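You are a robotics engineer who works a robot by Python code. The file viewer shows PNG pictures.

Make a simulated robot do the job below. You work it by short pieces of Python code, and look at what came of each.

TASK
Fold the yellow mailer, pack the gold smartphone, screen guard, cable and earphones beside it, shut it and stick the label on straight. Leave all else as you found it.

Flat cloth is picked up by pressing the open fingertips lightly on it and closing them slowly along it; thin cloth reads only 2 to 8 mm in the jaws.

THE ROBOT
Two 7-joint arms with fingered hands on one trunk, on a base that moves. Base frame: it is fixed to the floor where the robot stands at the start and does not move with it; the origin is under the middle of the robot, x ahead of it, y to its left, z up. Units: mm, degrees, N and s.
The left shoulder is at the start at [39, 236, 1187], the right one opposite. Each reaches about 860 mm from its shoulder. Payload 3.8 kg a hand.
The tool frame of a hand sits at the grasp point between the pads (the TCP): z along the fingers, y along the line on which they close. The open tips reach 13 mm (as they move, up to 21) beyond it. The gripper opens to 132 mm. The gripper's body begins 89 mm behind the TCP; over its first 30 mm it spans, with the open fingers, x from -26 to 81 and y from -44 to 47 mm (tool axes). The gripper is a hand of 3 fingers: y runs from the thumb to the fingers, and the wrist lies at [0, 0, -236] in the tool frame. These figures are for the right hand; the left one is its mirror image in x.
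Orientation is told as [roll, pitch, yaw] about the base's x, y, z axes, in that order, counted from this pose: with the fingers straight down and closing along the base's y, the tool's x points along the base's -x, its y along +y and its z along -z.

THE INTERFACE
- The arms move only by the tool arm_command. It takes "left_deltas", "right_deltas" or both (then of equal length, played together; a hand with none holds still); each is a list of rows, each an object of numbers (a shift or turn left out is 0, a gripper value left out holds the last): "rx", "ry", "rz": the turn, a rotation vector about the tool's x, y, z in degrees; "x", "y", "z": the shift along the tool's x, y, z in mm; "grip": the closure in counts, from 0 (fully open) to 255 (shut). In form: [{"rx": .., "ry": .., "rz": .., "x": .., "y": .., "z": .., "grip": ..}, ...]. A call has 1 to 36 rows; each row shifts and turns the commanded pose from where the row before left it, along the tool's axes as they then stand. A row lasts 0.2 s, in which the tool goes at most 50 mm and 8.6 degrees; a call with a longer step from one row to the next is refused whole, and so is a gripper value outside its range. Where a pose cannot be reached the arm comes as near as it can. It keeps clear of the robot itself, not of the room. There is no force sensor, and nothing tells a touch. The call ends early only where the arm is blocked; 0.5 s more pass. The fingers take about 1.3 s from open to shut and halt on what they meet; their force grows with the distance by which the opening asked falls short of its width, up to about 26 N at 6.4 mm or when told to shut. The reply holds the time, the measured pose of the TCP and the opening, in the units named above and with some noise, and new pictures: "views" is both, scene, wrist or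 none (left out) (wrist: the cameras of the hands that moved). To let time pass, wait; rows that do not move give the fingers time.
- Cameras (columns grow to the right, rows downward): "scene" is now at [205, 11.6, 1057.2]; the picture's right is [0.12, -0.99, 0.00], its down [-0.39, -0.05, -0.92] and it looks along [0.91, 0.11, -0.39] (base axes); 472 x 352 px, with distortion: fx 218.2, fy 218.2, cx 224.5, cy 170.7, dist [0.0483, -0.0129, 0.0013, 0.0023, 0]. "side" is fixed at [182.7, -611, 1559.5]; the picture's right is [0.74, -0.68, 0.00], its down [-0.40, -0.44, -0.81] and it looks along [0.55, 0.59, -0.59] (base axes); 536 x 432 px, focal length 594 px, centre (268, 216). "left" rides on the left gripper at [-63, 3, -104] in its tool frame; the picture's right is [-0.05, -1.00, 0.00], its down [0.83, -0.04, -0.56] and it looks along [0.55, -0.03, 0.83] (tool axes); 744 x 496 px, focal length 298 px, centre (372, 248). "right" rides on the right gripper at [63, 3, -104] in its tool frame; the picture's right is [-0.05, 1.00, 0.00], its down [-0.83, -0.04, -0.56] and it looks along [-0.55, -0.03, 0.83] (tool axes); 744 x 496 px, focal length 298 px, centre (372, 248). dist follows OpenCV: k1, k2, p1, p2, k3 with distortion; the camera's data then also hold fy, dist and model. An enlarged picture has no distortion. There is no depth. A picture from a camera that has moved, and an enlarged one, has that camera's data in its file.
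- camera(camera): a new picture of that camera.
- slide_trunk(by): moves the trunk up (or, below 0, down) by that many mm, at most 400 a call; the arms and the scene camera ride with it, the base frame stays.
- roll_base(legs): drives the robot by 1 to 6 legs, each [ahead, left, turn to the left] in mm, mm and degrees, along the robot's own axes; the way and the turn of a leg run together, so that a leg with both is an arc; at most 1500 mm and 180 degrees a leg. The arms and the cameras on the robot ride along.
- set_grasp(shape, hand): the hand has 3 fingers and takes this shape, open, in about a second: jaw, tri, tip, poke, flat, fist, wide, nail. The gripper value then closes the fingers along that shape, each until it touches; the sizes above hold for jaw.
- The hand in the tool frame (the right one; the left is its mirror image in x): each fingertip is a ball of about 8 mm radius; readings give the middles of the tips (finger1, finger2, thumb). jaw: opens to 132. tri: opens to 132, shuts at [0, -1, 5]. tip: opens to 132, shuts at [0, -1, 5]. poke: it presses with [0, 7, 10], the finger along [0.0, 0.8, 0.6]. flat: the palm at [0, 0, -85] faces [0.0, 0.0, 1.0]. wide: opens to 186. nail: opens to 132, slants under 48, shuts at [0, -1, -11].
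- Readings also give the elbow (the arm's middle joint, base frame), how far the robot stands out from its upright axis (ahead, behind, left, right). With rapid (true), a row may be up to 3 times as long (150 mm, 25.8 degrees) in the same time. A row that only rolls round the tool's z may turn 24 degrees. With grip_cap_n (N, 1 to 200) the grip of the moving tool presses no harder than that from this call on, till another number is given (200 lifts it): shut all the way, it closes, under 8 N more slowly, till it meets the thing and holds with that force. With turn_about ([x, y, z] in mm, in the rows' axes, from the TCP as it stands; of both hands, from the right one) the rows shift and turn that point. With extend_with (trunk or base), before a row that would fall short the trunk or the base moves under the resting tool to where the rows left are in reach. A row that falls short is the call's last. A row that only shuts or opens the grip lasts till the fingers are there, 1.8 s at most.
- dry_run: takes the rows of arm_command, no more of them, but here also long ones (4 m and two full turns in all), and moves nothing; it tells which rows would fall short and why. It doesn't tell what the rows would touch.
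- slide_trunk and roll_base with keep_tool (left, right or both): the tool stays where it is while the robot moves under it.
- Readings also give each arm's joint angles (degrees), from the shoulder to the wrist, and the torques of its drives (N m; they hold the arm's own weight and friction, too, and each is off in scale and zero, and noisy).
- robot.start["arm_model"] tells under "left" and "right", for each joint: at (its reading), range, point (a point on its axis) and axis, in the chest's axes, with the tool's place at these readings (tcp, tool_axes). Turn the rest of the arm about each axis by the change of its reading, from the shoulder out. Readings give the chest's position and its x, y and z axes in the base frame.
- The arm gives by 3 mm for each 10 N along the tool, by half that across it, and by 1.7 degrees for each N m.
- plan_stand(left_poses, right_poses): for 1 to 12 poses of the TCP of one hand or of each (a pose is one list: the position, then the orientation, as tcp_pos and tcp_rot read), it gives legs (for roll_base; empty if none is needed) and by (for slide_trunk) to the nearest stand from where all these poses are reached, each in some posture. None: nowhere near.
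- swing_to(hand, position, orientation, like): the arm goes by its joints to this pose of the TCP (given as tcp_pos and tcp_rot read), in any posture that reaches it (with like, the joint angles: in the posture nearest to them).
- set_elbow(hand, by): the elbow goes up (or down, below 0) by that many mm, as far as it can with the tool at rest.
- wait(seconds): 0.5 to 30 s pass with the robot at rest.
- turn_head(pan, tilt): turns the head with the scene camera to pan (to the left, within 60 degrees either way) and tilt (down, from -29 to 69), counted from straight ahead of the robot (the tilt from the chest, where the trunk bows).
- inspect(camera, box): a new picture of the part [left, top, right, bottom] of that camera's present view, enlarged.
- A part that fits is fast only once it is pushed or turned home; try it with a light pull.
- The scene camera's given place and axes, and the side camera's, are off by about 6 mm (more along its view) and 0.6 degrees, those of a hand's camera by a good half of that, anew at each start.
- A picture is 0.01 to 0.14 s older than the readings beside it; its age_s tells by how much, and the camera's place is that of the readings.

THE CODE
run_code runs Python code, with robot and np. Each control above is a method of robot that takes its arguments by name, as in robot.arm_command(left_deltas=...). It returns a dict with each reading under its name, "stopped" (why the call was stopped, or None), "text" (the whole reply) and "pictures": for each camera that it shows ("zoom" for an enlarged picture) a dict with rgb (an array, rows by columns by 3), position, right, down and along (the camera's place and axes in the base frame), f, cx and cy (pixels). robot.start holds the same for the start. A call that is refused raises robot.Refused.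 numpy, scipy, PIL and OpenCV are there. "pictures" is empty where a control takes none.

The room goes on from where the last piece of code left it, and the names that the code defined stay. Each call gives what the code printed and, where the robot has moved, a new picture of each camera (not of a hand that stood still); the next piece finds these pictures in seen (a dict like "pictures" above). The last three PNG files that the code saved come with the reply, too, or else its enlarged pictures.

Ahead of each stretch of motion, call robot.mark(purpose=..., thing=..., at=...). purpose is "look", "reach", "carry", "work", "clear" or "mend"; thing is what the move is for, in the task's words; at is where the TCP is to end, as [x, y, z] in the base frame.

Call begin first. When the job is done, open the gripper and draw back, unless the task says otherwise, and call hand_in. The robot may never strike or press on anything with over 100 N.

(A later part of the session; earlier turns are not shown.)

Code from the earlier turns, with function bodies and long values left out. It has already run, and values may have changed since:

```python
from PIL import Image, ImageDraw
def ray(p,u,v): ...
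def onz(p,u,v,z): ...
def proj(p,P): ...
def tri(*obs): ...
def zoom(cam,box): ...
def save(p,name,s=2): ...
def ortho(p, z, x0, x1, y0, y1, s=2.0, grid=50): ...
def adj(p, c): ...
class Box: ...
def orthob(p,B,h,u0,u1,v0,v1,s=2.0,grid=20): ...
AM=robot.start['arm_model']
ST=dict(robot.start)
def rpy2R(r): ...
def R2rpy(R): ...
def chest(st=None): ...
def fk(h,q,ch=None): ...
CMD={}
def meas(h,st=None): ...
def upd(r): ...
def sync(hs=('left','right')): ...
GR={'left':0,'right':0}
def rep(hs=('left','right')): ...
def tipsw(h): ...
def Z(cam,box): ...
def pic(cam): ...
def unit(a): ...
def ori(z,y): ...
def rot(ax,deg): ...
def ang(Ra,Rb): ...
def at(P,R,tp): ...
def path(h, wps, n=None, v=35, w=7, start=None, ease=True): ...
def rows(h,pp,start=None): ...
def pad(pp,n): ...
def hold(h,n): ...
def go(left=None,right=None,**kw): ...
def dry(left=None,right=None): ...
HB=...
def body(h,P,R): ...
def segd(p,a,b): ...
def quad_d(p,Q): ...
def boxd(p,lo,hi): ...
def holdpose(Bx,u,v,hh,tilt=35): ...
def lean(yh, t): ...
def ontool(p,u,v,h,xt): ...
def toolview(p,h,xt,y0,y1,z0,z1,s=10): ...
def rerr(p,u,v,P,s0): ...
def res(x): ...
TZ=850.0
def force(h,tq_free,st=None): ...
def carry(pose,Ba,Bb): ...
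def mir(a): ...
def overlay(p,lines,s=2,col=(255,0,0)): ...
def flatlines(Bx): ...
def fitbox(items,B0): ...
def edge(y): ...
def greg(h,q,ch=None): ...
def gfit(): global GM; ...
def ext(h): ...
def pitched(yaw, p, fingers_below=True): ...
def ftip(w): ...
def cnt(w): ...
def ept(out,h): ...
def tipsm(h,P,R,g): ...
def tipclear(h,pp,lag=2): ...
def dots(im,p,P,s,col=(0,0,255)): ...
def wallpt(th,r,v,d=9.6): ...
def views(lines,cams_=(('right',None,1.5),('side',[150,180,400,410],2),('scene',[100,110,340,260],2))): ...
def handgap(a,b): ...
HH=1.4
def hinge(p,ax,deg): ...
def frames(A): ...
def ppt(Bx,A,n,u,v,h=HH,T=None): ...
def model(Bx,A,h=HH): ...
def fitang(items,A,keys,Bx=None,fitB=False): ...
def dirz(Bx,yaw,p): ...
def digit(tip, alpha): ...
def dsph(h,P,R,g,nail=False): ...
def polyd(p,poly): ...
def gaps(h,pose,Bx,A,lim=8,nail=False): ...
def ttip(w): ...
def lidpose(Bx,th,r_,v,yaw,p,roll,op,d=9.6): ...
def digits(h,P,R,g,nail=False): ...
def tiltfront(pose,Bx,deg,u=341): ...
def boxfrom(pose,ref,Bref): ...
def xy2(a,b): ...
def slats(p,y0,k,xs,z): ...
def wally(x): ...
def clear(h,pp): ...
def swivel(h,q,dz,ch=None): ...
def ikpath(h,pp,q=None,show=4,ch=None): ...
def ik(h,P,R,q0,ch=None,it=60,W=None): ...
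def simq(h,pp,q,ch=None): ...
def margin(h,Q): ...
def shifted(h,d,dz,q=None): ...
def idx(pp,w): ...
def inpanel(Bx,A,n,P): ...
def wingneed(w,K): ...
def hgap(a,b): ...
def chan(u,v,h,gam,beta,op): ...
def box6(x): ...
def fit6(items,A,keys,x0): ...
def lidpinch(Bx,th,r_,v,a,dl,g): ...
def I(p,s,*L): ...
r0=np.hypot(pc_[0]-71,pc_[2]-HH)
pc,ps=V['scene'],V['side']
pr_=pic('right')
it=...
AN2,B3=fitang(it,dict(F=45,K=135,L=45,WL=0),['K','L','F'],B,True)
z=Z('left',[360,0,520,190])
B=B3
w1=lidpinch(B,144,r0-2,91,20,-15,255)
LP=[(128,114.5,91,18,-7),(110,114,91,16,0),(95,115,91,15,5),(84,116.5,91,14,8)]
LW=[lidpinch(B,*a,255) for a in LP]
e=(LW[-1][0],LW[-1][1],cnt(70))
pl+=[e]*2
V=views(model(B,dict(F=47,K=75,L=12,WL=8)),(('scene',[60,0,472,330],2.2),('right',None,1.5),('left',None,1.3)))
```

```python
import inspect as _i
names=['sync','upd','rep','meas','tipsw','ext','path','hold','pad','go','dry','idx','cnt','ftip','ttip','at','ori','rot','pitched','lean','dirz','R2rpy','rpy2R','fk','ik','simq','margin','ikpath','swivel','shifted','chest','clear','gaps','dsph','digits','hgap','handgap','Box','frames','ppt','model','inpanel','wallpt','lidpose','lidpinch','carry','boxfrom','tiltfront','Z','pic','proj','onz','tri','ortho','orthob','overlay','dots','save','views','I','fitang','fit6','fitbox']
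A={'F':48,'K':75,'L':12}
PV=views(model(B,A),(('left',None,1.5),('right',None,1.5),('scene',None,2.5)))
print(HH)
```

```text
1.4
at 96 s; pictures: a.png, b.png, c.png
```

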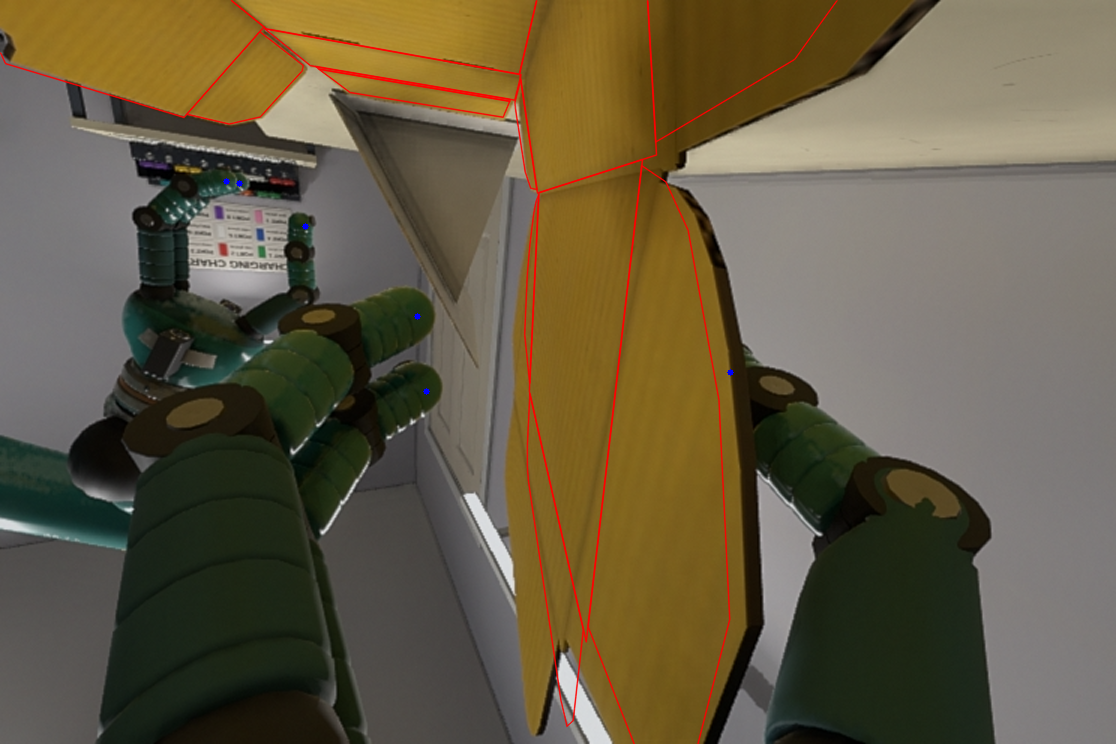

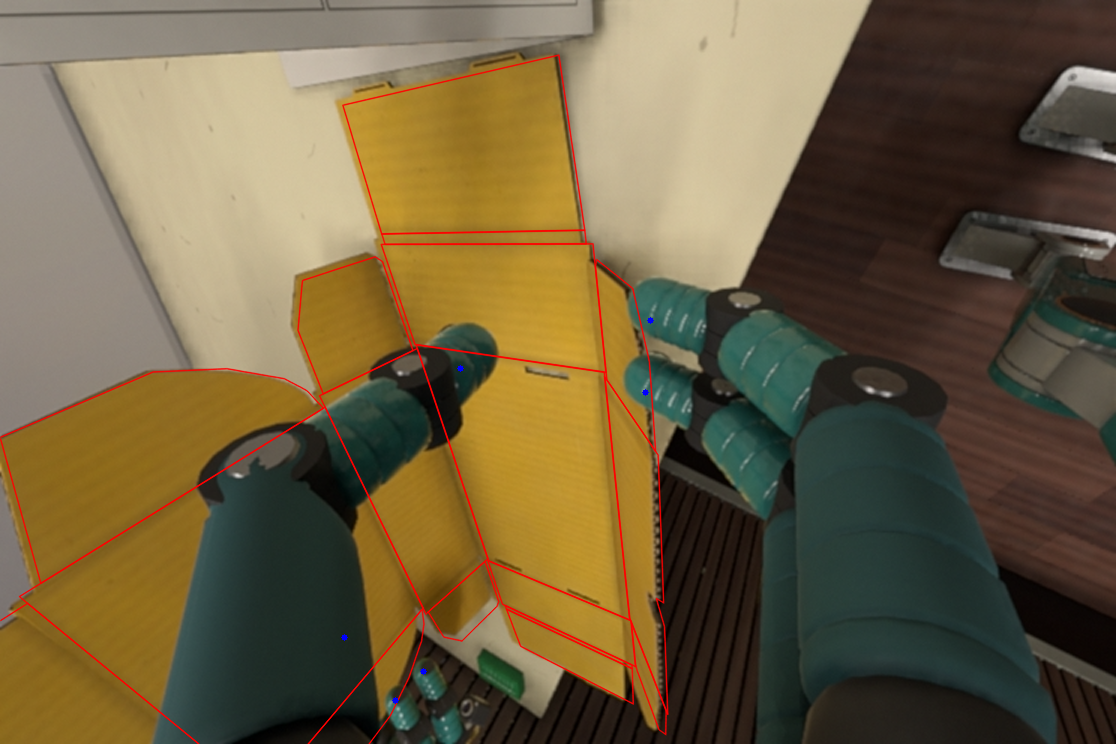

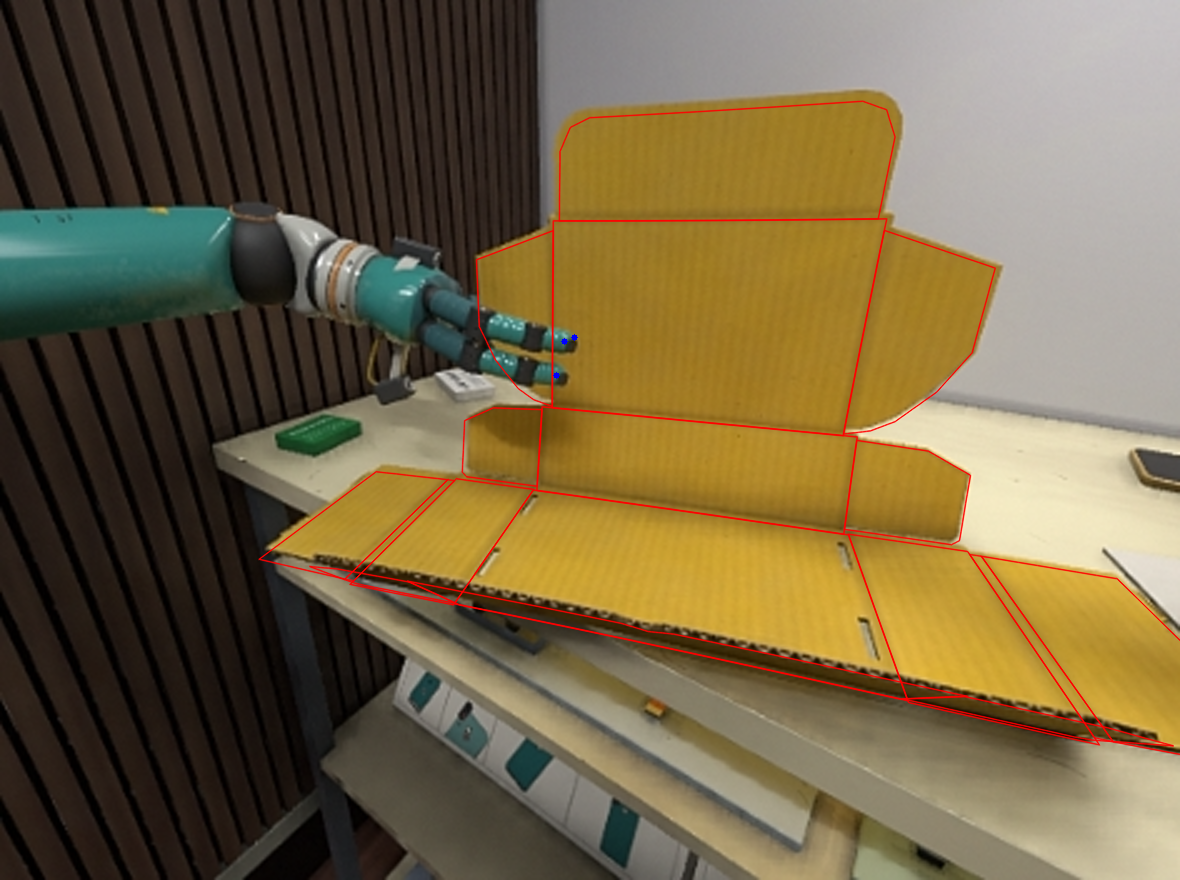

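```python
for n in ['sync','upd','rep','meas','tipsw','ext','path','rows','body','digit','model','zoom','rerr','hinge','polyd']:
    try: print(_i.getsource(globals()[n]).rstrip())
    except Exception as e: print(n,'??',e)
print(ST['text'][:2500] if 'text' in ST else ST.keys())
print({h:AM[h]['range'] for h in AM})
p1=Z('scene',[90,150,290,270]);p2=Z('scene',[280,150,472,310]);p3=pic('right')
save(p1,'a.png',2);save(p2,'b.png',2);save(p3,'c.png',2)
print(p1['rgb'].shape,p2['rgb'].shape)
```

```text
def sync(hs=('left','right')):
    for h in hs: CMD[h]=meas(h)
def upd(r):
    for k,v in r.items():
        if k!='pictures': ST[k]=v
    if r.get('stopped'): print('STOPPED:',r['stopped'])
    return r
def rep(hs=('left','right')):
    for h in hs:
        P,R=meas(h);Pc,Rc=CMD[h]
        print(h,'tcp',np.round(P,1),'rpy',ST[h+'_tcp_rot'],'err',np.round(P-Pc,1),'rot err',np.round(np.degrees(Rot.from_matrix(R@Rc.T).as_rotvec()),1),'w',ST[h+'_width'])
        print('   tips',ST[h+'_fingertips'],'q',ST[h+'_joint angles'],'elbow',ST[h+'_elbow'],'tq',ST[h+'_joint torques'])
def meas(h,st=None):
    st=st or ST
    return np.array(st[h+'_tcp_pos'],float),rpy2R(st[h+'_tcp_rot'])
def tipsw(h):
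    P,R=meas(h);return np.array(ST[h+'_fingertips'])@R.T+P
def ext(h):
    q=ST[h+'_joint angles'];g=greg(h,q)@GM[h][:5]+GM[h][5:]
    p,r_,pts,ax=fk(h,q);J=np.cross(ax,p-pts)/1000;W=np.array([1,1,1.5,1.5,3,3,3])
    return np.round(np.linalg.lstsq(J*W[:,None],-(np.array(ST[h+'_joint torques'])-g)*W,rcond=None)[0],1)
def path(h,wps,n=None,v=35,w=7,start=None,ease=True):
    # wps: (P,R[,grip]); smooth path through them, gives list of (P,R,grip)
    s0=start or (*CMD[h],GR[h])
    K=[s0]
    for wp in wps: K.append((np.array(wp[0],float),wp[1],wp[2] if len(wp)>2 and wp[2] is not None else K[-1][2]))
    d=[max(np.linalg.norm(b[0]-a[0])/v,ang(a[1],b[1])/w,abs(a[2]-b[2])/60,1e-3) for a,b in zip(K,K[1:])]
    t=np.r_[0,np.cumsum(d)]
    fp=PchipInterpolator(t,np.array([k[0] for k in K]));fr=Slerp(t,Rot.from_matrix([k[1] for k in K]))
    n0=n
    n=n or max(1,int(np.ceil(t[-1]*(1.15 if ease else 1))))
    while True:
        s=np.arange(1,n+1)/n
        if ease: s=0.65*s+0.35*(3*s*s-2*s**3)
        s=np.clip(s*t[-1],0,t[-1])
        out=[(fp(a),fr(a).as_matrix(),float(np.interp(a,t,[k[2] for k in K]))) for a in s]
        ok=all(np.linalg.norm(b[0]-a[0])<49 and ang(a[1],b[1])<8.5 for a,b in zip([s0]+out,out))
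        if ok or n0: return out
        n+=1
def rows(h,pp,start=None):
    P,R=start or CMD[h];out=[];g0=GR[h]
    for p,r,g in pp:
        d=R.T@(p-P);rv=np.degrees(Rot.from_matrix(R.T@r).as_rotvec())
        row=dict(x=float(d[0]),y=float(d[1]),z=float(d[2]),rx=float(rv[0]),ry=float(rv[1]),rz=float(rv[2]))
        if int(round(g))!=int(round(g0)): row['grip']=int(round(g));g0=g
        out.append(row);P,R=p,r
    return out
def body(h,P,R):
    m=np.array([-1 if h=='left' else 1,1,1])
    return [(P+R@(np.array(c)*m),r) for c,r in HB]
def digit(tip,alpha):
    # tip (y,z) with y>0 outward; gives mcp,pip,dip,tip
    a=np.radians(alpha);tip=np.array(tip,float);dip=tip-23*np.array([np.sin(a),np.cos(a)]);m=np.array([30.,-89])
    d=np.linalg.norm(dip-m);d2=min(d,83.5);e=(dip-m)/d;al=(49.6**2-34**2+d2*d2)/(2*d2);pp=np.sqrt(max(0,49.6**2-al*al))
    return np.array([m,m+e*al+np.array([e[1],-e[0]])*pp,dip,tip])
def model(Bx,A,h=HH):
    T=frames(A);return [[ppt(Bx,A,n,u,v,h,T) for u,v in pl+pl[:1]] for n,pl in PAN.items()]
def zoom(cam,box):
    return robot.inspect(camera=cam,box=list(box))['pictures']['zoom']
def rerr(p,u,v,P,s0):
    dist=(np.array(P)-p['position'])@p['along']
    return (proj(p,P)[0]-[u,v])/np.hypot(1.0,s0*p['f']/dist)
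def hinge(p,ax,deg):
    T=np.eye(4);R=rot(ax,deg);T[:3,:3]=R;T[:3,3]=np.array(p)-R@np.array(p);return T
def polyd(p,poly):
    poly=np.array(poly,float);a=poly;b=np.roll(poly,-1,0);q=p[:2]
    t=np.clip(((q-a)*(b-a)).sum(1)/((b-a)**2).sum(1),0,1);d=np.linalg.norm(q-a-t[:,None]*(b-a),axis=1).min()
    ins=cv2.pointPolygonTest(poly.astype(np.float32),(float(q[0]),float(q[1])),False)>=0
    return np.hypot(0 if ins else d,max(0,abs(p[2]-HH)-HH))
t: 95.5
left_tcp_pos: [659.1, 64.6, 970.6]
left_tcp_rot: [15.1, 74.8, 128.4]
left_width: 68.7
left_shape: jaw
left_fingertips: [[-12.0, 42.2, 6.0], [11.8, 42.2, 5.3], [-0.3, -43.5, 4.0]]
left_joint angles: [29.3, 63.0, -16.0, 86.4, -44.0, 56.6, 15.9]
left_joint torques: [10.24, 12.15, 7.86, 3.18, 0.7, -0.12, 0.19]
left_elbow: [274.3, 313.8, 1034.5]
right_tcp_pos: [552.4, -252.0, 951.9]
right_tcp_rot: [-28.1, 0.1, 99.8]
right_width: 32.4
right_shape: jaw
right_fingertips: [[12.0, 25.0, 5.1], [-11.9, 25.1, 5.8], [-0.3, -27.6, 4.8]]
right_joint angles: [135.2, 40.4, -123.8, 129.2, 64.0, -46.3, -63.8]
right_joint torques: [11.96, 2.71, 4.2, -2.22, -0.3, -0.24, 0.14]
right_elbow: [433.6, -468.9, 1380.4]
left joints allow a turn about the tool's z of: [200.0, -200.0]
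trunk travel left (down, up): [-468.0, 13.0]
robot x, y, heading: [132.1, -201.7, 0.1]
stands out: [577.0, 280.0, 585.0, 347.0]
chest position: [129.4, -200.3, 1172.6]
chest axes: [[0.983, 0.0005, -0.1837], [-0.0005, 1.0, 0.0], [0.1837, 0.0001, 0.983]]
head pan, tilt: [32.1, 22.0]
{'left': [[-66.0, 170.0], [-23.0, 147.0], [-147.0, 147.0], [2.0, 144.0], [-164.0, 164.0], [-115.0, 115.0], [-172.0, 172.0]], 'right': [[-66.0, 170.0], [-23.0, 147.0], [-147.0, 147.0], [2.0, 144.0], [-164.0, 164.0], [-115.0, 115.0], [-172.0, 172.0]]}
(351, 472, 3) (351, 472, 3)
at 96 s; pictures: a.png, b.png, c.png
```

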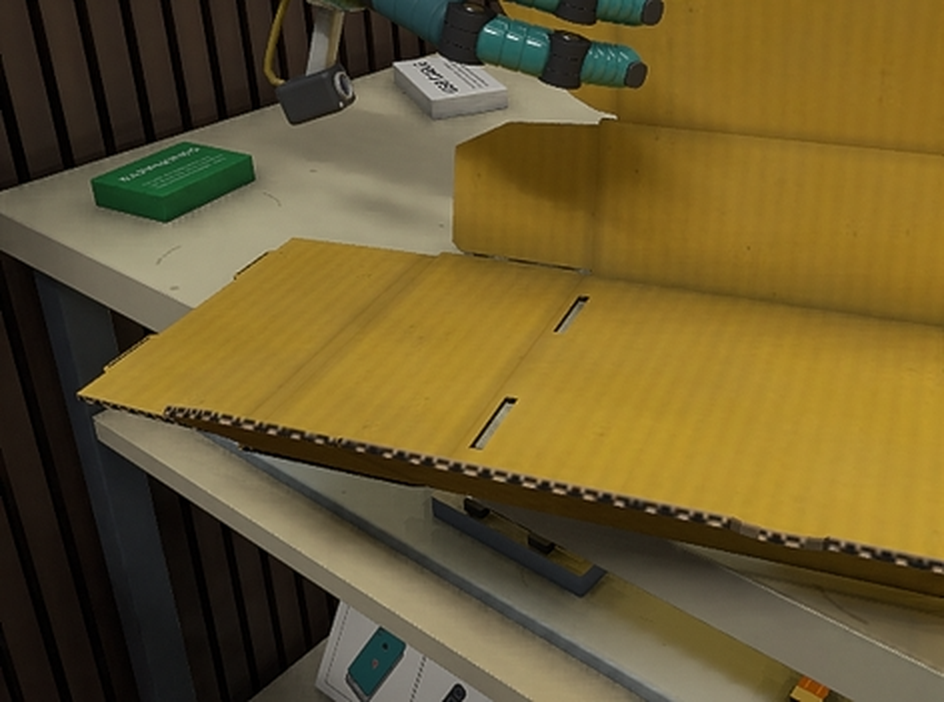

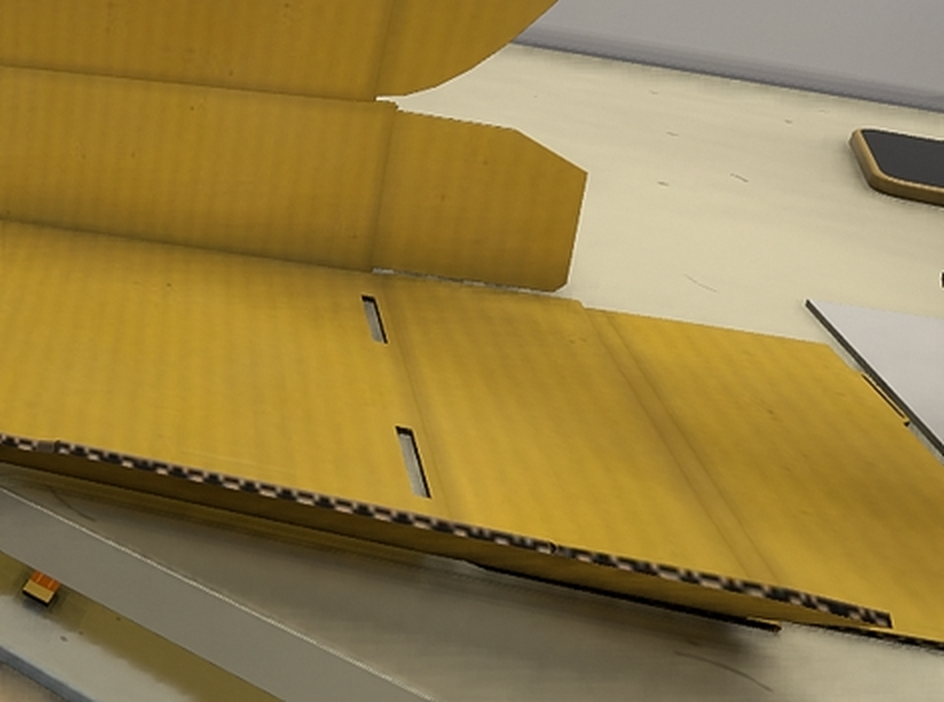

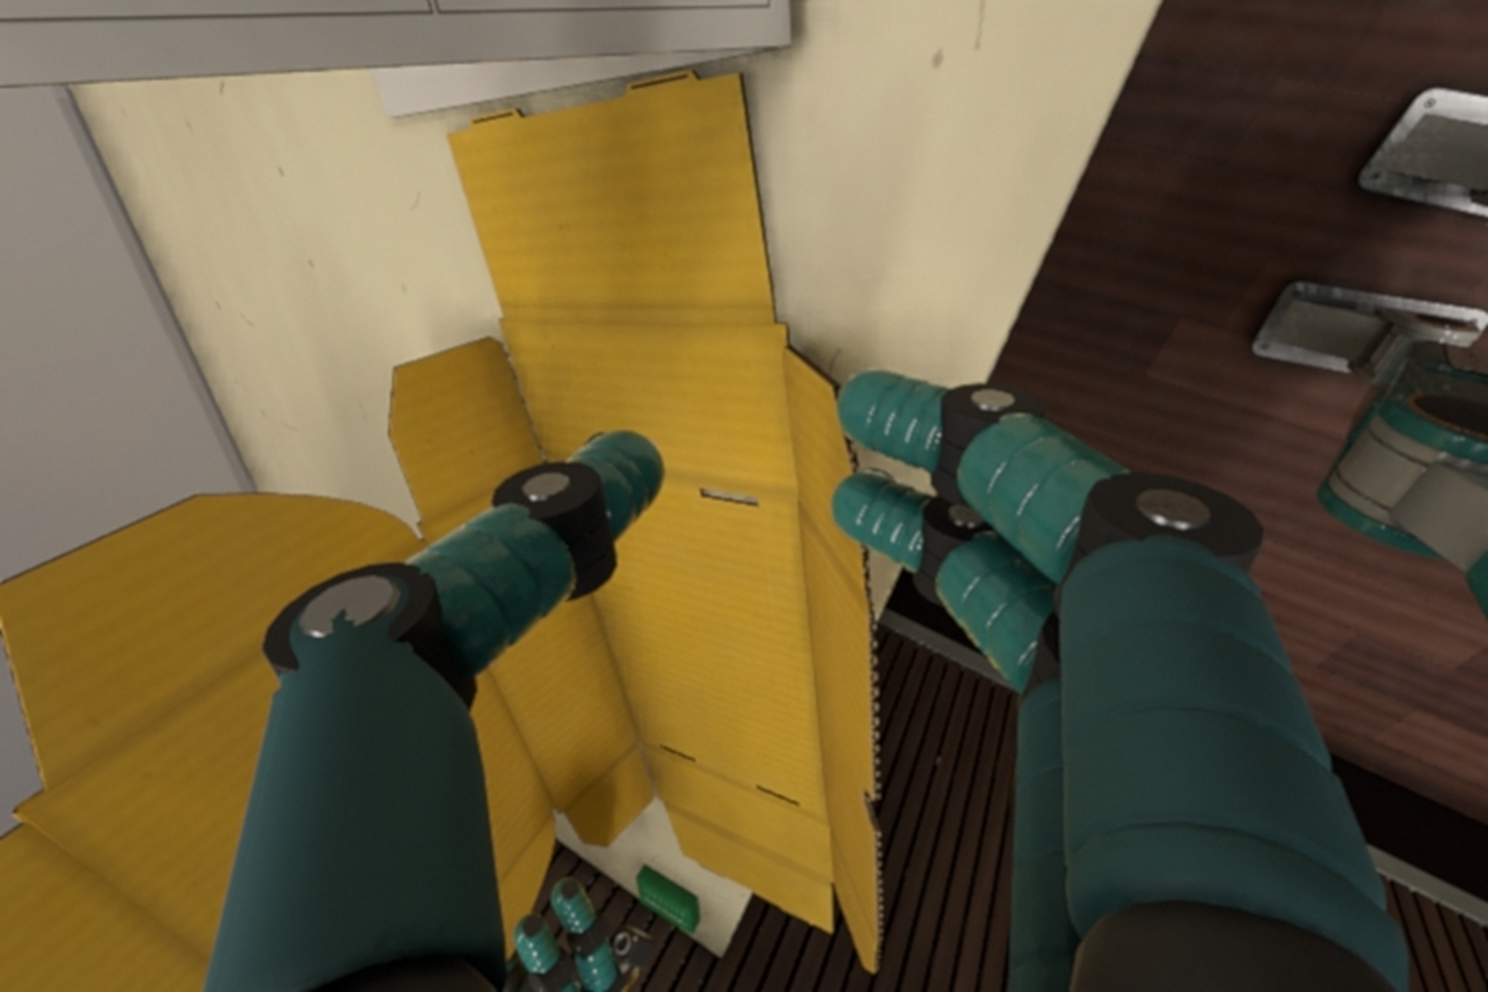

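```python
it=I(p1,2,(584,296,('base',52,109.6,2.8)),(557,332,('base',23,109.6,2.8)),(511,398,('base',-23,109.6,2.8)),(476,447,('base',-52,109.6,2.8)),(292,238,('S2L',65.5,259.3,2.8)),(78,394,('S2L',-65.5,259.3,2.8)),(457,146,('EKL',122,180,2.8)),(165,411,('EFL',-135,155)))
it+=I(p2,2,(369,295,('base',52,-109.6,2.8)),(380,342,('base',23,-109.6,2.8)),(404,427,('base',-23,-109.6,2.8)),(423,497,('base',-52,-109.6,2.8)),(828,344,('S2R',65.5,-259.3,2.8)),(586,174,('EKR',122,-180,2.8)),(514,128,('EKR',135,-155,2.8)),(890,620,('EFR',-135,-155)))
it+=I(p3,2,(448,134,('S2R',65.5,-259.3,2.8)),(740,73,('S2R',-65.5,-259.3,2.8)),(394,367,('EKR',122,-180,2.8)),(833,932,('S2L',-65.5,259.3,2.8)),(757,501,('base',-52,-109.6,2.8)),(701,494,('base',-23,-109.6,2.8)),(196,495,('WR',201,-165,2.8)))
A1,B1=fitang(it,A,['F','K','L'],B,True)
A2,B2=fit6(it,A,['F','K','L'],[B1.o[0],B1.o[1],B1.yaw,0,0,0])
```

```text
{'F': np.float64(44.3), 'K': np.float64(70.4), 'L': np.float64(15.6), 'x': np.float64(608.9), 'y': np.float64(-48.8), 'yaw': np.float64(15.6)} [  0.4   2.3   1.2   2.1   1.2   2.2   1.3   2.6  -0.8   2.1  -1.2   2.9
   0.7   1.5  13.1   7.8   1.6   1.8   2.4   1.1   2.8   1.6   3.    0.8
   1.3   1.2   0.3  -0.2   0.7   1.2 -19.3   0.1   1.2   1.6  -0.2   0.7
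   1.3   1.3   1.7   2.2   1.    1.1   0.7   0.3   0.9  -2.2]
{'x': 610.1, 'y': -47.1, 'yaw': 15.3, 'dz': 0.9, 'roll': 0.1, 'pitch': -0.3, 'F': 44.0, 'K': 71.6, 'L': 14.8} [  0.1   0.2   0.9   0.    0.7   0.1   0.7   0.4  -0.3  -0.3  -0.5   0.3
   0.4  -0.5  12.8   6.2   0.6   0.4   1.1  -0.3   1.1   0.2   1.1  -0.6
   0.2   0.2   0.   -1.2   0.5   0.1 -22.2  -0.4   0.8   2.7  -0.2   2.8
   0.8   2.4  -0.2   2.5   0.3   2.3  -0.    1.4   0.2  -0.7]
at 96 s; pictures: none, as the robot has not moved
```

```python
it[7]=(it[7][0],it[7][1],it[7][2],('EFL',-122,180));it[15]=(it[15][0],it[15][1],it[15][2],('EFR',-122,-180))
A1,B1=fitang(it,A,['F','K','L'],B,True)
A2,B2=fit6(it,A,['F','K','L'],[B1.o[0],B1.o[1],B1.yaw,0,0,0])
B=Box(609.3,-47.8,15.4,TZ);A={'F':A1['F'],'K':71,'L':15.3}
PV=views(model(B,A),(('left',None,1.5),('side',[100,150,420,410],2.5),('scene',None,2.5)))
print(HB)
```

```text
{'F': np.float64(47.6), 'K': np.float64(72.3), 'L': np.float64(13.0), 'x': np.float64(610.8), 'y': np.float64(-47.0), 'yaw': np.float64(15.2)} [ 0.5  0.9  1.3  0.6  1.1  0.4  1.2  0.5  0.4  0.7  0.4  0.6  0.7  0.6
  1.6  0.4  0.4  0.8  0.9 -0.1  1.   0.1  0.9 -0.8 -0.2  0.5 -0.2 -0.6
  0.2  0.7  0.6  0.1  1.   2.6 -0.7  2.8  1.3  2.1 -0.5  1.6 -0.1  2.
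 -0.3  1.   0.6 -1.3]
{'x': 610.6, 'y': -46.7, 'yaw': 15.2, 'dz': 0.3, 'roll': 0.1, 'pitch': -0.6, 'F': 48.9, 'K': 72.0, 'L': 13.7} [ 0.1  0.2  0.9  0.1  0.8  0.3  0.8  0.7 -0.  -0.3  0.   0.7  0.3 -0.4
  1.5  0.2  0.3  0.3  0.7 -0.4  0.6  0.3  0.5 -0.4 -0.2  0.  -0.1 -1.3
  0.3  0.1 -0.   0.1  0.7  3.  -0.1  3.2  0.9  2.7 -0.4  1.7  0.2  2.1
 -0.1  1.3  0.2 -0.4]
[((0, -19, -110), 28), ((0, -19, -130), 28), ((0, 0, -110), 28), ((0, 0, -130), 28), ((0, 19, -110), 28), ((0, 19, -130), 28), ((-36, 0, -98), 12), ((-36, 0, -125), 12), ((66, 3, -108), 20), ((0, 0, -160), 45), ((0, 0, -195), 42), ((0, 0, -236), 48)]
at 96 s; pictures: a.png, b.png, c.png
```

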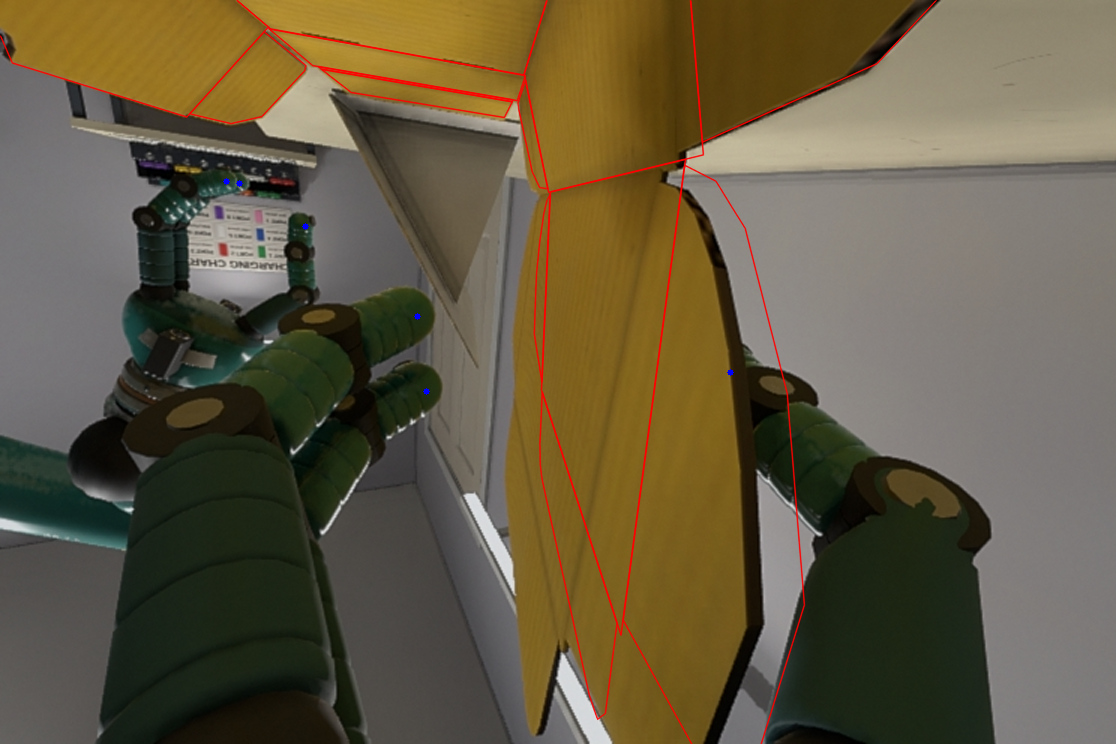

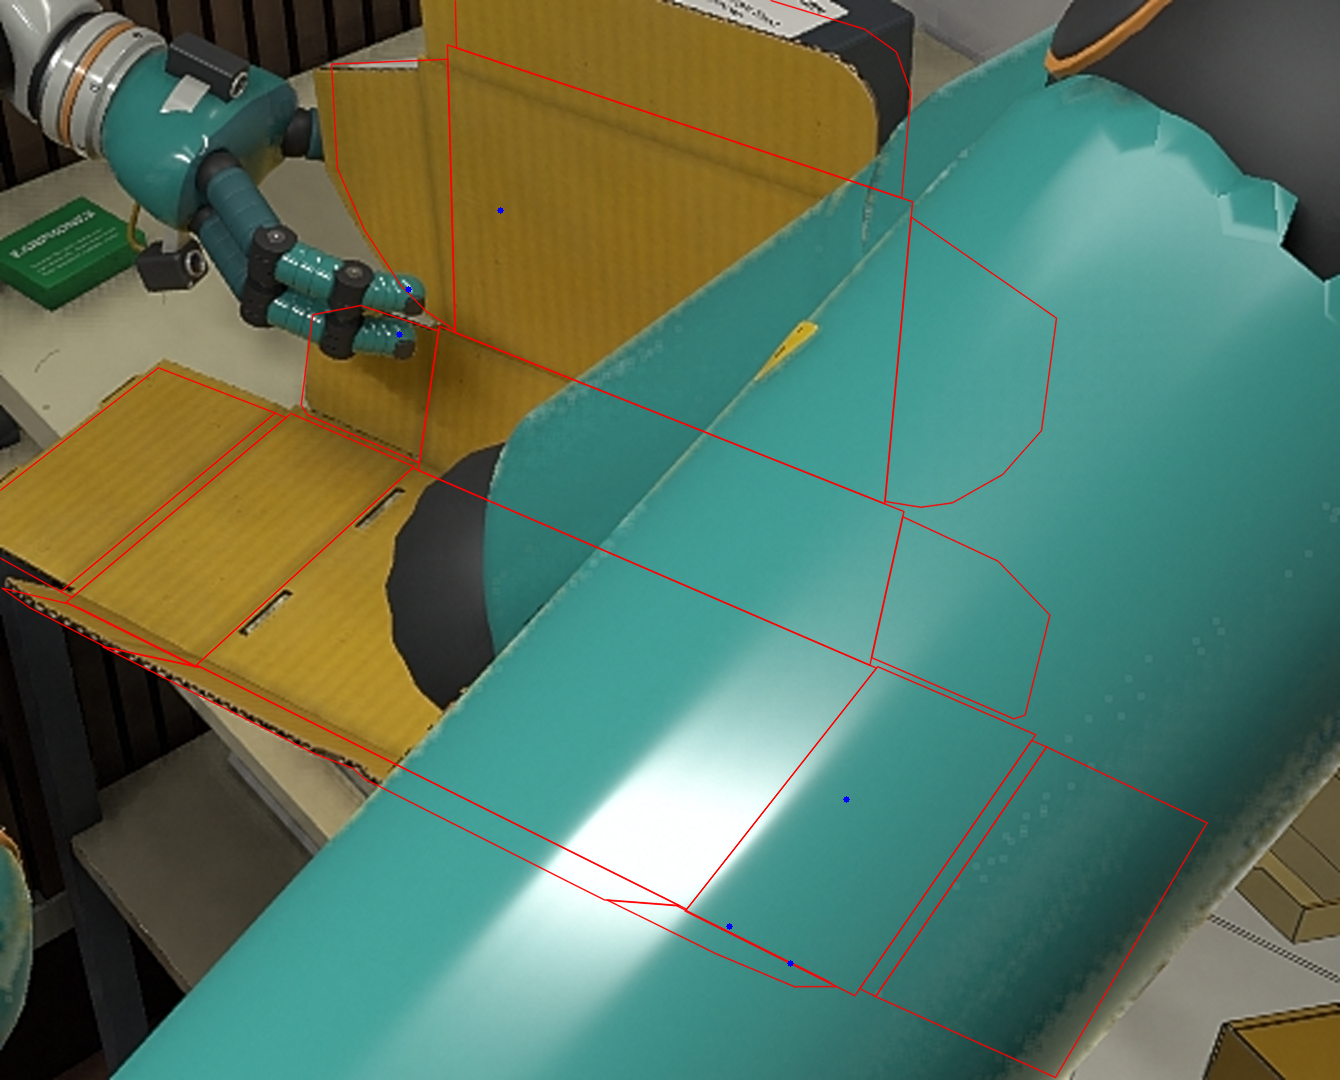

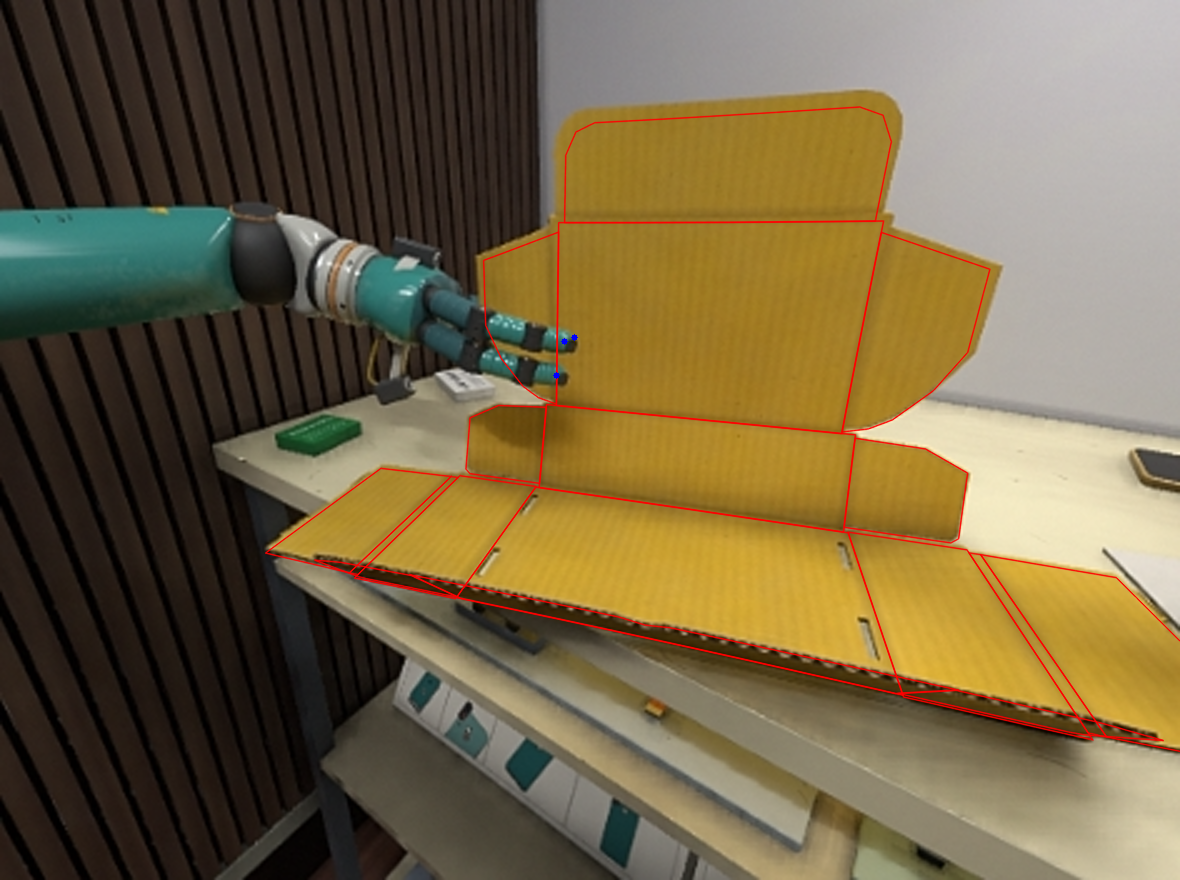

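```python
B=Box(610.0,-47.4,15.3,TZ);A={'F':48,'K':73,'L':19}
WM={'left':132,'right':132}
def cw(h,w): return float(np.clip(255*(1-w/WM[h]),0,255))
def tipz(w): return float(np.interp(w,[0,132,150,168,186],[4.5,4.5,0,-6,-13]))
def digits(h,P,R,g,nail=False):
    w=WM[h]*(1-g/255);out=[]
    for xx,s in((12,1),(-12,1),(0,-1)):
        if h=='left': xx=-xx
        J=digit((8.5+w/2,-11),-70) if nail else digit((8.5+w/2,tipz(w)),np.interp(w,[0,60,100,132,186],[-28,-28,-18,3,35]))
        out.append(np.array([[xx,s*y,z] for y,z in J])@R.T+P)
    return out
def bd(Bx,d): return Bx.R@np.array(d,float)
def hp(h,Bx,M,z,y,w):
    # pose with the mid point of the tips at M (box frame), z and y in box axes
    R=Bx.R@ori(z,y);return (*at(Bx.w(M),R,[0,0,tipz(w)]),cw(h,w))
def zd(yaw,p):
    a,p=np.radians([yaw,p]);return np.array([np.cos(a)*np.cos(p),np.sin(a)*np.cos(p),-np.sin(p)])
def fpinch(Bx,th,r,v,p,w,h='right'):
    t=np.radians(th);return hp(h,Bx,[-71-r*np.cos(t),v,HH+r*np.sin(t)],zd(0,p),[-1,0,0],w)
def chk(h,pp,q=None,ch=None):
    Q,E,em=simq(h,pp,np.array(q if q is not None else ST[h+'_joint angles']),ch)
    W=np.array([fk(h,a,ch)[2][5] for a in Q]);sc=np.array(PV['scene']['position'])
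    print(h,'n',len(pp),'err',round(em,1),'margin',margin(h,Q),'elbow-wall',round(min(wally(e[0])-e[1]-55 for e in E)),'wrist-wall',round(min(wally(e[0])-e[1]-50 for e in W)),'wrist-head',round(np.linalg.norm(W-sc,axis=1).min()),'maxdq',np.round(np.abs(np.diff(Q,axis=0)).max()) if len(Q)>1 else 0,'q',np.round(Q[-1]),'elbow',np.round(E[-1]))
    return Q[-1]
VR=-18
r1=path('right',[fpinch(B,52,105,-70,66,40),fpinch(B,50,85,VR,66,36),fpinch(B,49,53,VR,66,30)])
qr=chk('right',r1);clear('right',r1)
for p in r1: print(gaps('right',p,B,A),end=' ')
r2=path('right',[fpinch(B,49,53,VR,66,0),fpinch(B,62,53,VR,76,0),fpinch(B,75,52,VR,86,0),fpinch(B,90,50,VR,92,0)],start=r1[-1])
qr2=chk('right',r2,qr)
WM['left']=186
def earpt(A,n,phi,r,s,d=9.4):
    sg=1 if n[1]=='K' else -1;sv=1 if n[2]=='L' else -1
    return (frames({**A,n:phi})[n]@np.array([sg*(71+r),sv*(113+s),HH-d,1]))[:3]
A2={**A,'F':75}
for phi in (0,30,60,90,110,133): print(phi,np.round(earpt(A2,'EFL',phi,27,47)),np.round(earpt(A2,'EKL',phi,27,47)))
ZE=zd(-90,32);YE=[-1,0,0]
s0=(*CMD['left'],0)
print(B.b(CMD['left'][0]),B.R.T@CMD['left'][1])
l1=path('left',[hp('left',B,[70,178,85],zd(-90,25),YE,186),hp('left',B,[2,192,40],ZE,YE,186),hp('left',B,[1,165,36],ZE,YE,180)],start=s0)
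ql=chk('left',l1);clear('left',l1)
for p in l1: print(gaps('left',p,B,A2),end=' ')
l2=path('left',[hp('left',B,[0,152,38],ZE,YE,100),hp('left',B,[0,122,38],ZE,YE,60),hp('left',B,[0,90,36],ZE,YE,62)],start=l1[-1])
ql2=chk('left',l2,ql)
for psi in (0,20,35,50):
  for pt in (25,40):
    zz=zd(-90+psi,pt);yy=np.cross(zz,[0,0,1.]);yy=yy if yy[0]<0 else -yy
    l3=path('left',[hp('left',B,[0,150,38],ZE,YE,40),hp('left',B,[-70,270,20],zz,yy,0),hp('left',B,[-50,245,-27],zz,yy,0)],start=l2[-1])
    print(psi,pt,end=' ');chk('left',l3,ql2)
WM['left']=132
```

```text
right n 7 err 0.0 margin (14, 4) elbow-wall 685 wrist-wall 486 wrist-head 106 maxdq 6.0 q [ 131.   13. -114.  109.   76.  -47.  -65.] elbow [ 447. -325. 1326.]
right clear {'card': 113, 'printer': 372, 'table': 38, 'wall': 472}
{} {} {} {} {} {} {} right n 6 err 0.0 margin (33, 3) elbow-wall 685 wrist-wall 441 wrist-head 111 maxdq 15.0 q [ 118.   13. -104.   77.  117.  -64. -118.] elbow [ 475. -342. 1264.]
0 [-87. 160.  25.] [ 88. 160.  24.]
30 [-63. 158.  31.] [ 64. 158.  32.]
60 [-43. 145.  37.] [ 44. 145.  38.]
90 [-33. 122.  40.] [ 34. 122.  41.]
110 [-32. 106.  40.] [ 34. 106.  41.]
133 [-39.  88.  38.] [40. 88. 39.]
[ 76.69025078  95.5991586  118.39941297] [[ 0.10445365 -0.98658884  0.12542682]
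 [-0.24062911 -0.14744058 -0.95935338]
 [ 0.96498034  0.07002662 -0.2528027 ]]
left n 7 err 0.0 margin (41, 6) elbow-wall 30 wrist-wall 21 wrist-head 491 maxdq 7.0 q [ 19.  71. -18.  93. -51.  61.   8.] elbow [ 226.  339. 1061.]
left clear {'card': 376, 'printer': 110, 'table': 14, 'wall': 23}
{} {} {} {} {'EFL': (2, 'f2 tip')} {'EFL': (5, 'f2 dist')} {'EKL': (-6, 'th dist'), 'EFL': (-5, 'f2 dist')} left n 5 err 0.0 margin (45, 4) elbow-wall 31 wrist-wall 66 wrist-head 443 maxdq 4.0 q [ 25.  69. -24.  99. -57.  54.  18.] elbow [ 251.  330. 1054.]
0 25 left n 9 err 0.0 margin (41, 6) elbow-wall 22 wrist-wall -37 wrist-head 460 maxdq 8.0 q [  3.  67. -10.  81. -41.  72. -14.] elbow [ 167.  338. 1037.]
0 40 left n 9 err 0.0 margin (47, 4) elbow-wall 13 wrist-wall -5 wrist-head 460 maxdq 10.0 q [  2.  78. -13.  93. -49.  61.  -3.] elbow [ 171.  356. 1089.]
20 25 left n 9 err 0.0 margin (41, 1) elbow-wall 21 wrist-wall -3 wrist-head 460 maxdq 14.0 q [-14.  66.  -0.  97. -40.  48.  -7.] elbow [  98.  338. 1046.]
20 40 left n 9 err 0.0 margin (34, 4) elbow-wall 14 wrist-wall 20 wrist-head 460 maxdq 16.0 q [-14.  82.  -7. 106. -47.  36.   8.] elbow [ 131.  362. 1122.]
35 25 left n 10 err 0.1 margin (31, 4) elbow-wall 21 wrist-wall 25 wrist-head 461 maxdq 14.0 q [-23.  64.   3. 108. -43.  29.  -1.] elbow [  58.  330. 1050.]
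35 40 left n 10 err 0.0 margin (22, 1) elbow-wall 13 wrist-wall 41 wrist-head 453 maxdq 15.0 q [-22.  87.  -7. 115. -48.  14.  20.] elbow [ 123.  365. 1153.]
50 25 left n 13 err 0.0 margin (21, 4) elbow-wall 20 wrist-wall 44 wrist-head 440 maxdq 11.0 q [-28.  65.  -1. 118. -47.   5.   8.] elbow [  41.  330. 1063.]
50 40 left n 13 err 0.1 margin (7, 1) elbow-wall 11 wrist-wall 53 wrist-head 412 maxdq 25.0 q [-15.  98. -25. 125. -42. -13.  27.] elbow [ 159.  365. 1196.]
at 96 s; pictures: none, as the robot has not moved
```

```python
robot.mark(purpose='reach',thing='left ears of the yellow mailer',at=[float(a) for a in B.w([30,195,66])])
r=upd(robot.set_grasp(shape='wide',hand='left'));WM['left']=186;GR['left']=0
print(ST['left_fingertips'],ST['left_width'],ST['left_tcp_pos'],ST['left_tcp_rot'])
l1=path('left',[hp('left',B,[68,176,95],zd(-88,26),YE,186),hp('left',B,[25,190,72],ZE,YE,186)],n=8)
r1=path('right',[fpinch(B,52,105,-70,68,40),fpinch(B,50,85,VR,66,36),fpinch(B,49,53,VR,66,30)],n=8)
chk('left',l1);clear('left',l1);chk('right',r1)
g=[gaps('left',p,B,A) for p in l1];print(g,[gaps('right',p,B,A) for p in r1])
if all(v[0]>2 for d in g for v in d.values()):
    robot.mark(purpose='reach',thing='front wall and left ears of the yellow mailer',at=[float(a) for a in r1[-1][0]])
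    go(l1,r1,grip_cap_n=200)
    PV=views(model(B,A),(('left',None,1.5),('right',None,1.5),('scene',None,2.5)))
```

```text
[[-12.1, 101.1, -12.6], [12.2, 101.2, -11.5], [0.7, -100.3, -13.1]] 185.1 [659.1, 64.5, 970.6] [15.2, 74.8, 128.4]
left n 8 err 0.0 margin (45, 6) elbow-wall 30 wrist-wall 28 wrist-head 509 maxdq 4.0 q [ 22.  74. -16.  88. -48.  67.   8.] elbow [ 238.  342. 1077.]
left clear {'card': 364, 'printer': 110, 'table': 46, 'wall': 30}
right n 8 err 0.0 margin (14, 4) elbow-wall 684 wrist-wall 486 wrist-head 106 maxdq 5.0 q [ 132.   13. -114.  109.   77.  -47.  -65.] elbow [ 446. -323. 1328.]
[{}, {}, {}, {}, {}, {}, {}, {}] [{}, {}, {}, {}, {}, {}, {}, {}]
left tcp [585.  131.3 916.4] rpy [0.3, 58.0, 105.8] err [-1.9 -0.5  1.3] rot err [-0.   0.2  0.2] w 185.9
   tips [[-12.5, 102.0, -11.6], [12.1, 102.9, -13.1], [0.2, -102.0, -16.4]] q [22.0, 74.4, -16.0, 88.5, -47.9, 66.0, 8.7] elbow [236.0, 342.2, 1077.6] tq [8.88, 13.72, 7.78, 1.78, 0.69, 0.01, 0.15]
right tcp [510.8 -92.  896.7] rpy [-23.9, 0.0, 105.3] err [-0.2  1.2  1.2] rot err [-0.   0.1  0. ] w 29.3
   tips [[11.8, 22.4, 4.3], [-11.8, 22.5, 4.8], [-0.3, -23.7, 4.1]] q [132.3, 12.9, -114.1, 108.7, 77.5, -46.5, -65.7] elbow [446.5, -322.9, 1330.2] tq [12.27, 7.46, 4.07, -2.27, -0.34, -0.14, 0.18]
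at 99 s; pictures: scene, right, left, side, a.png, b.png, c.png
```

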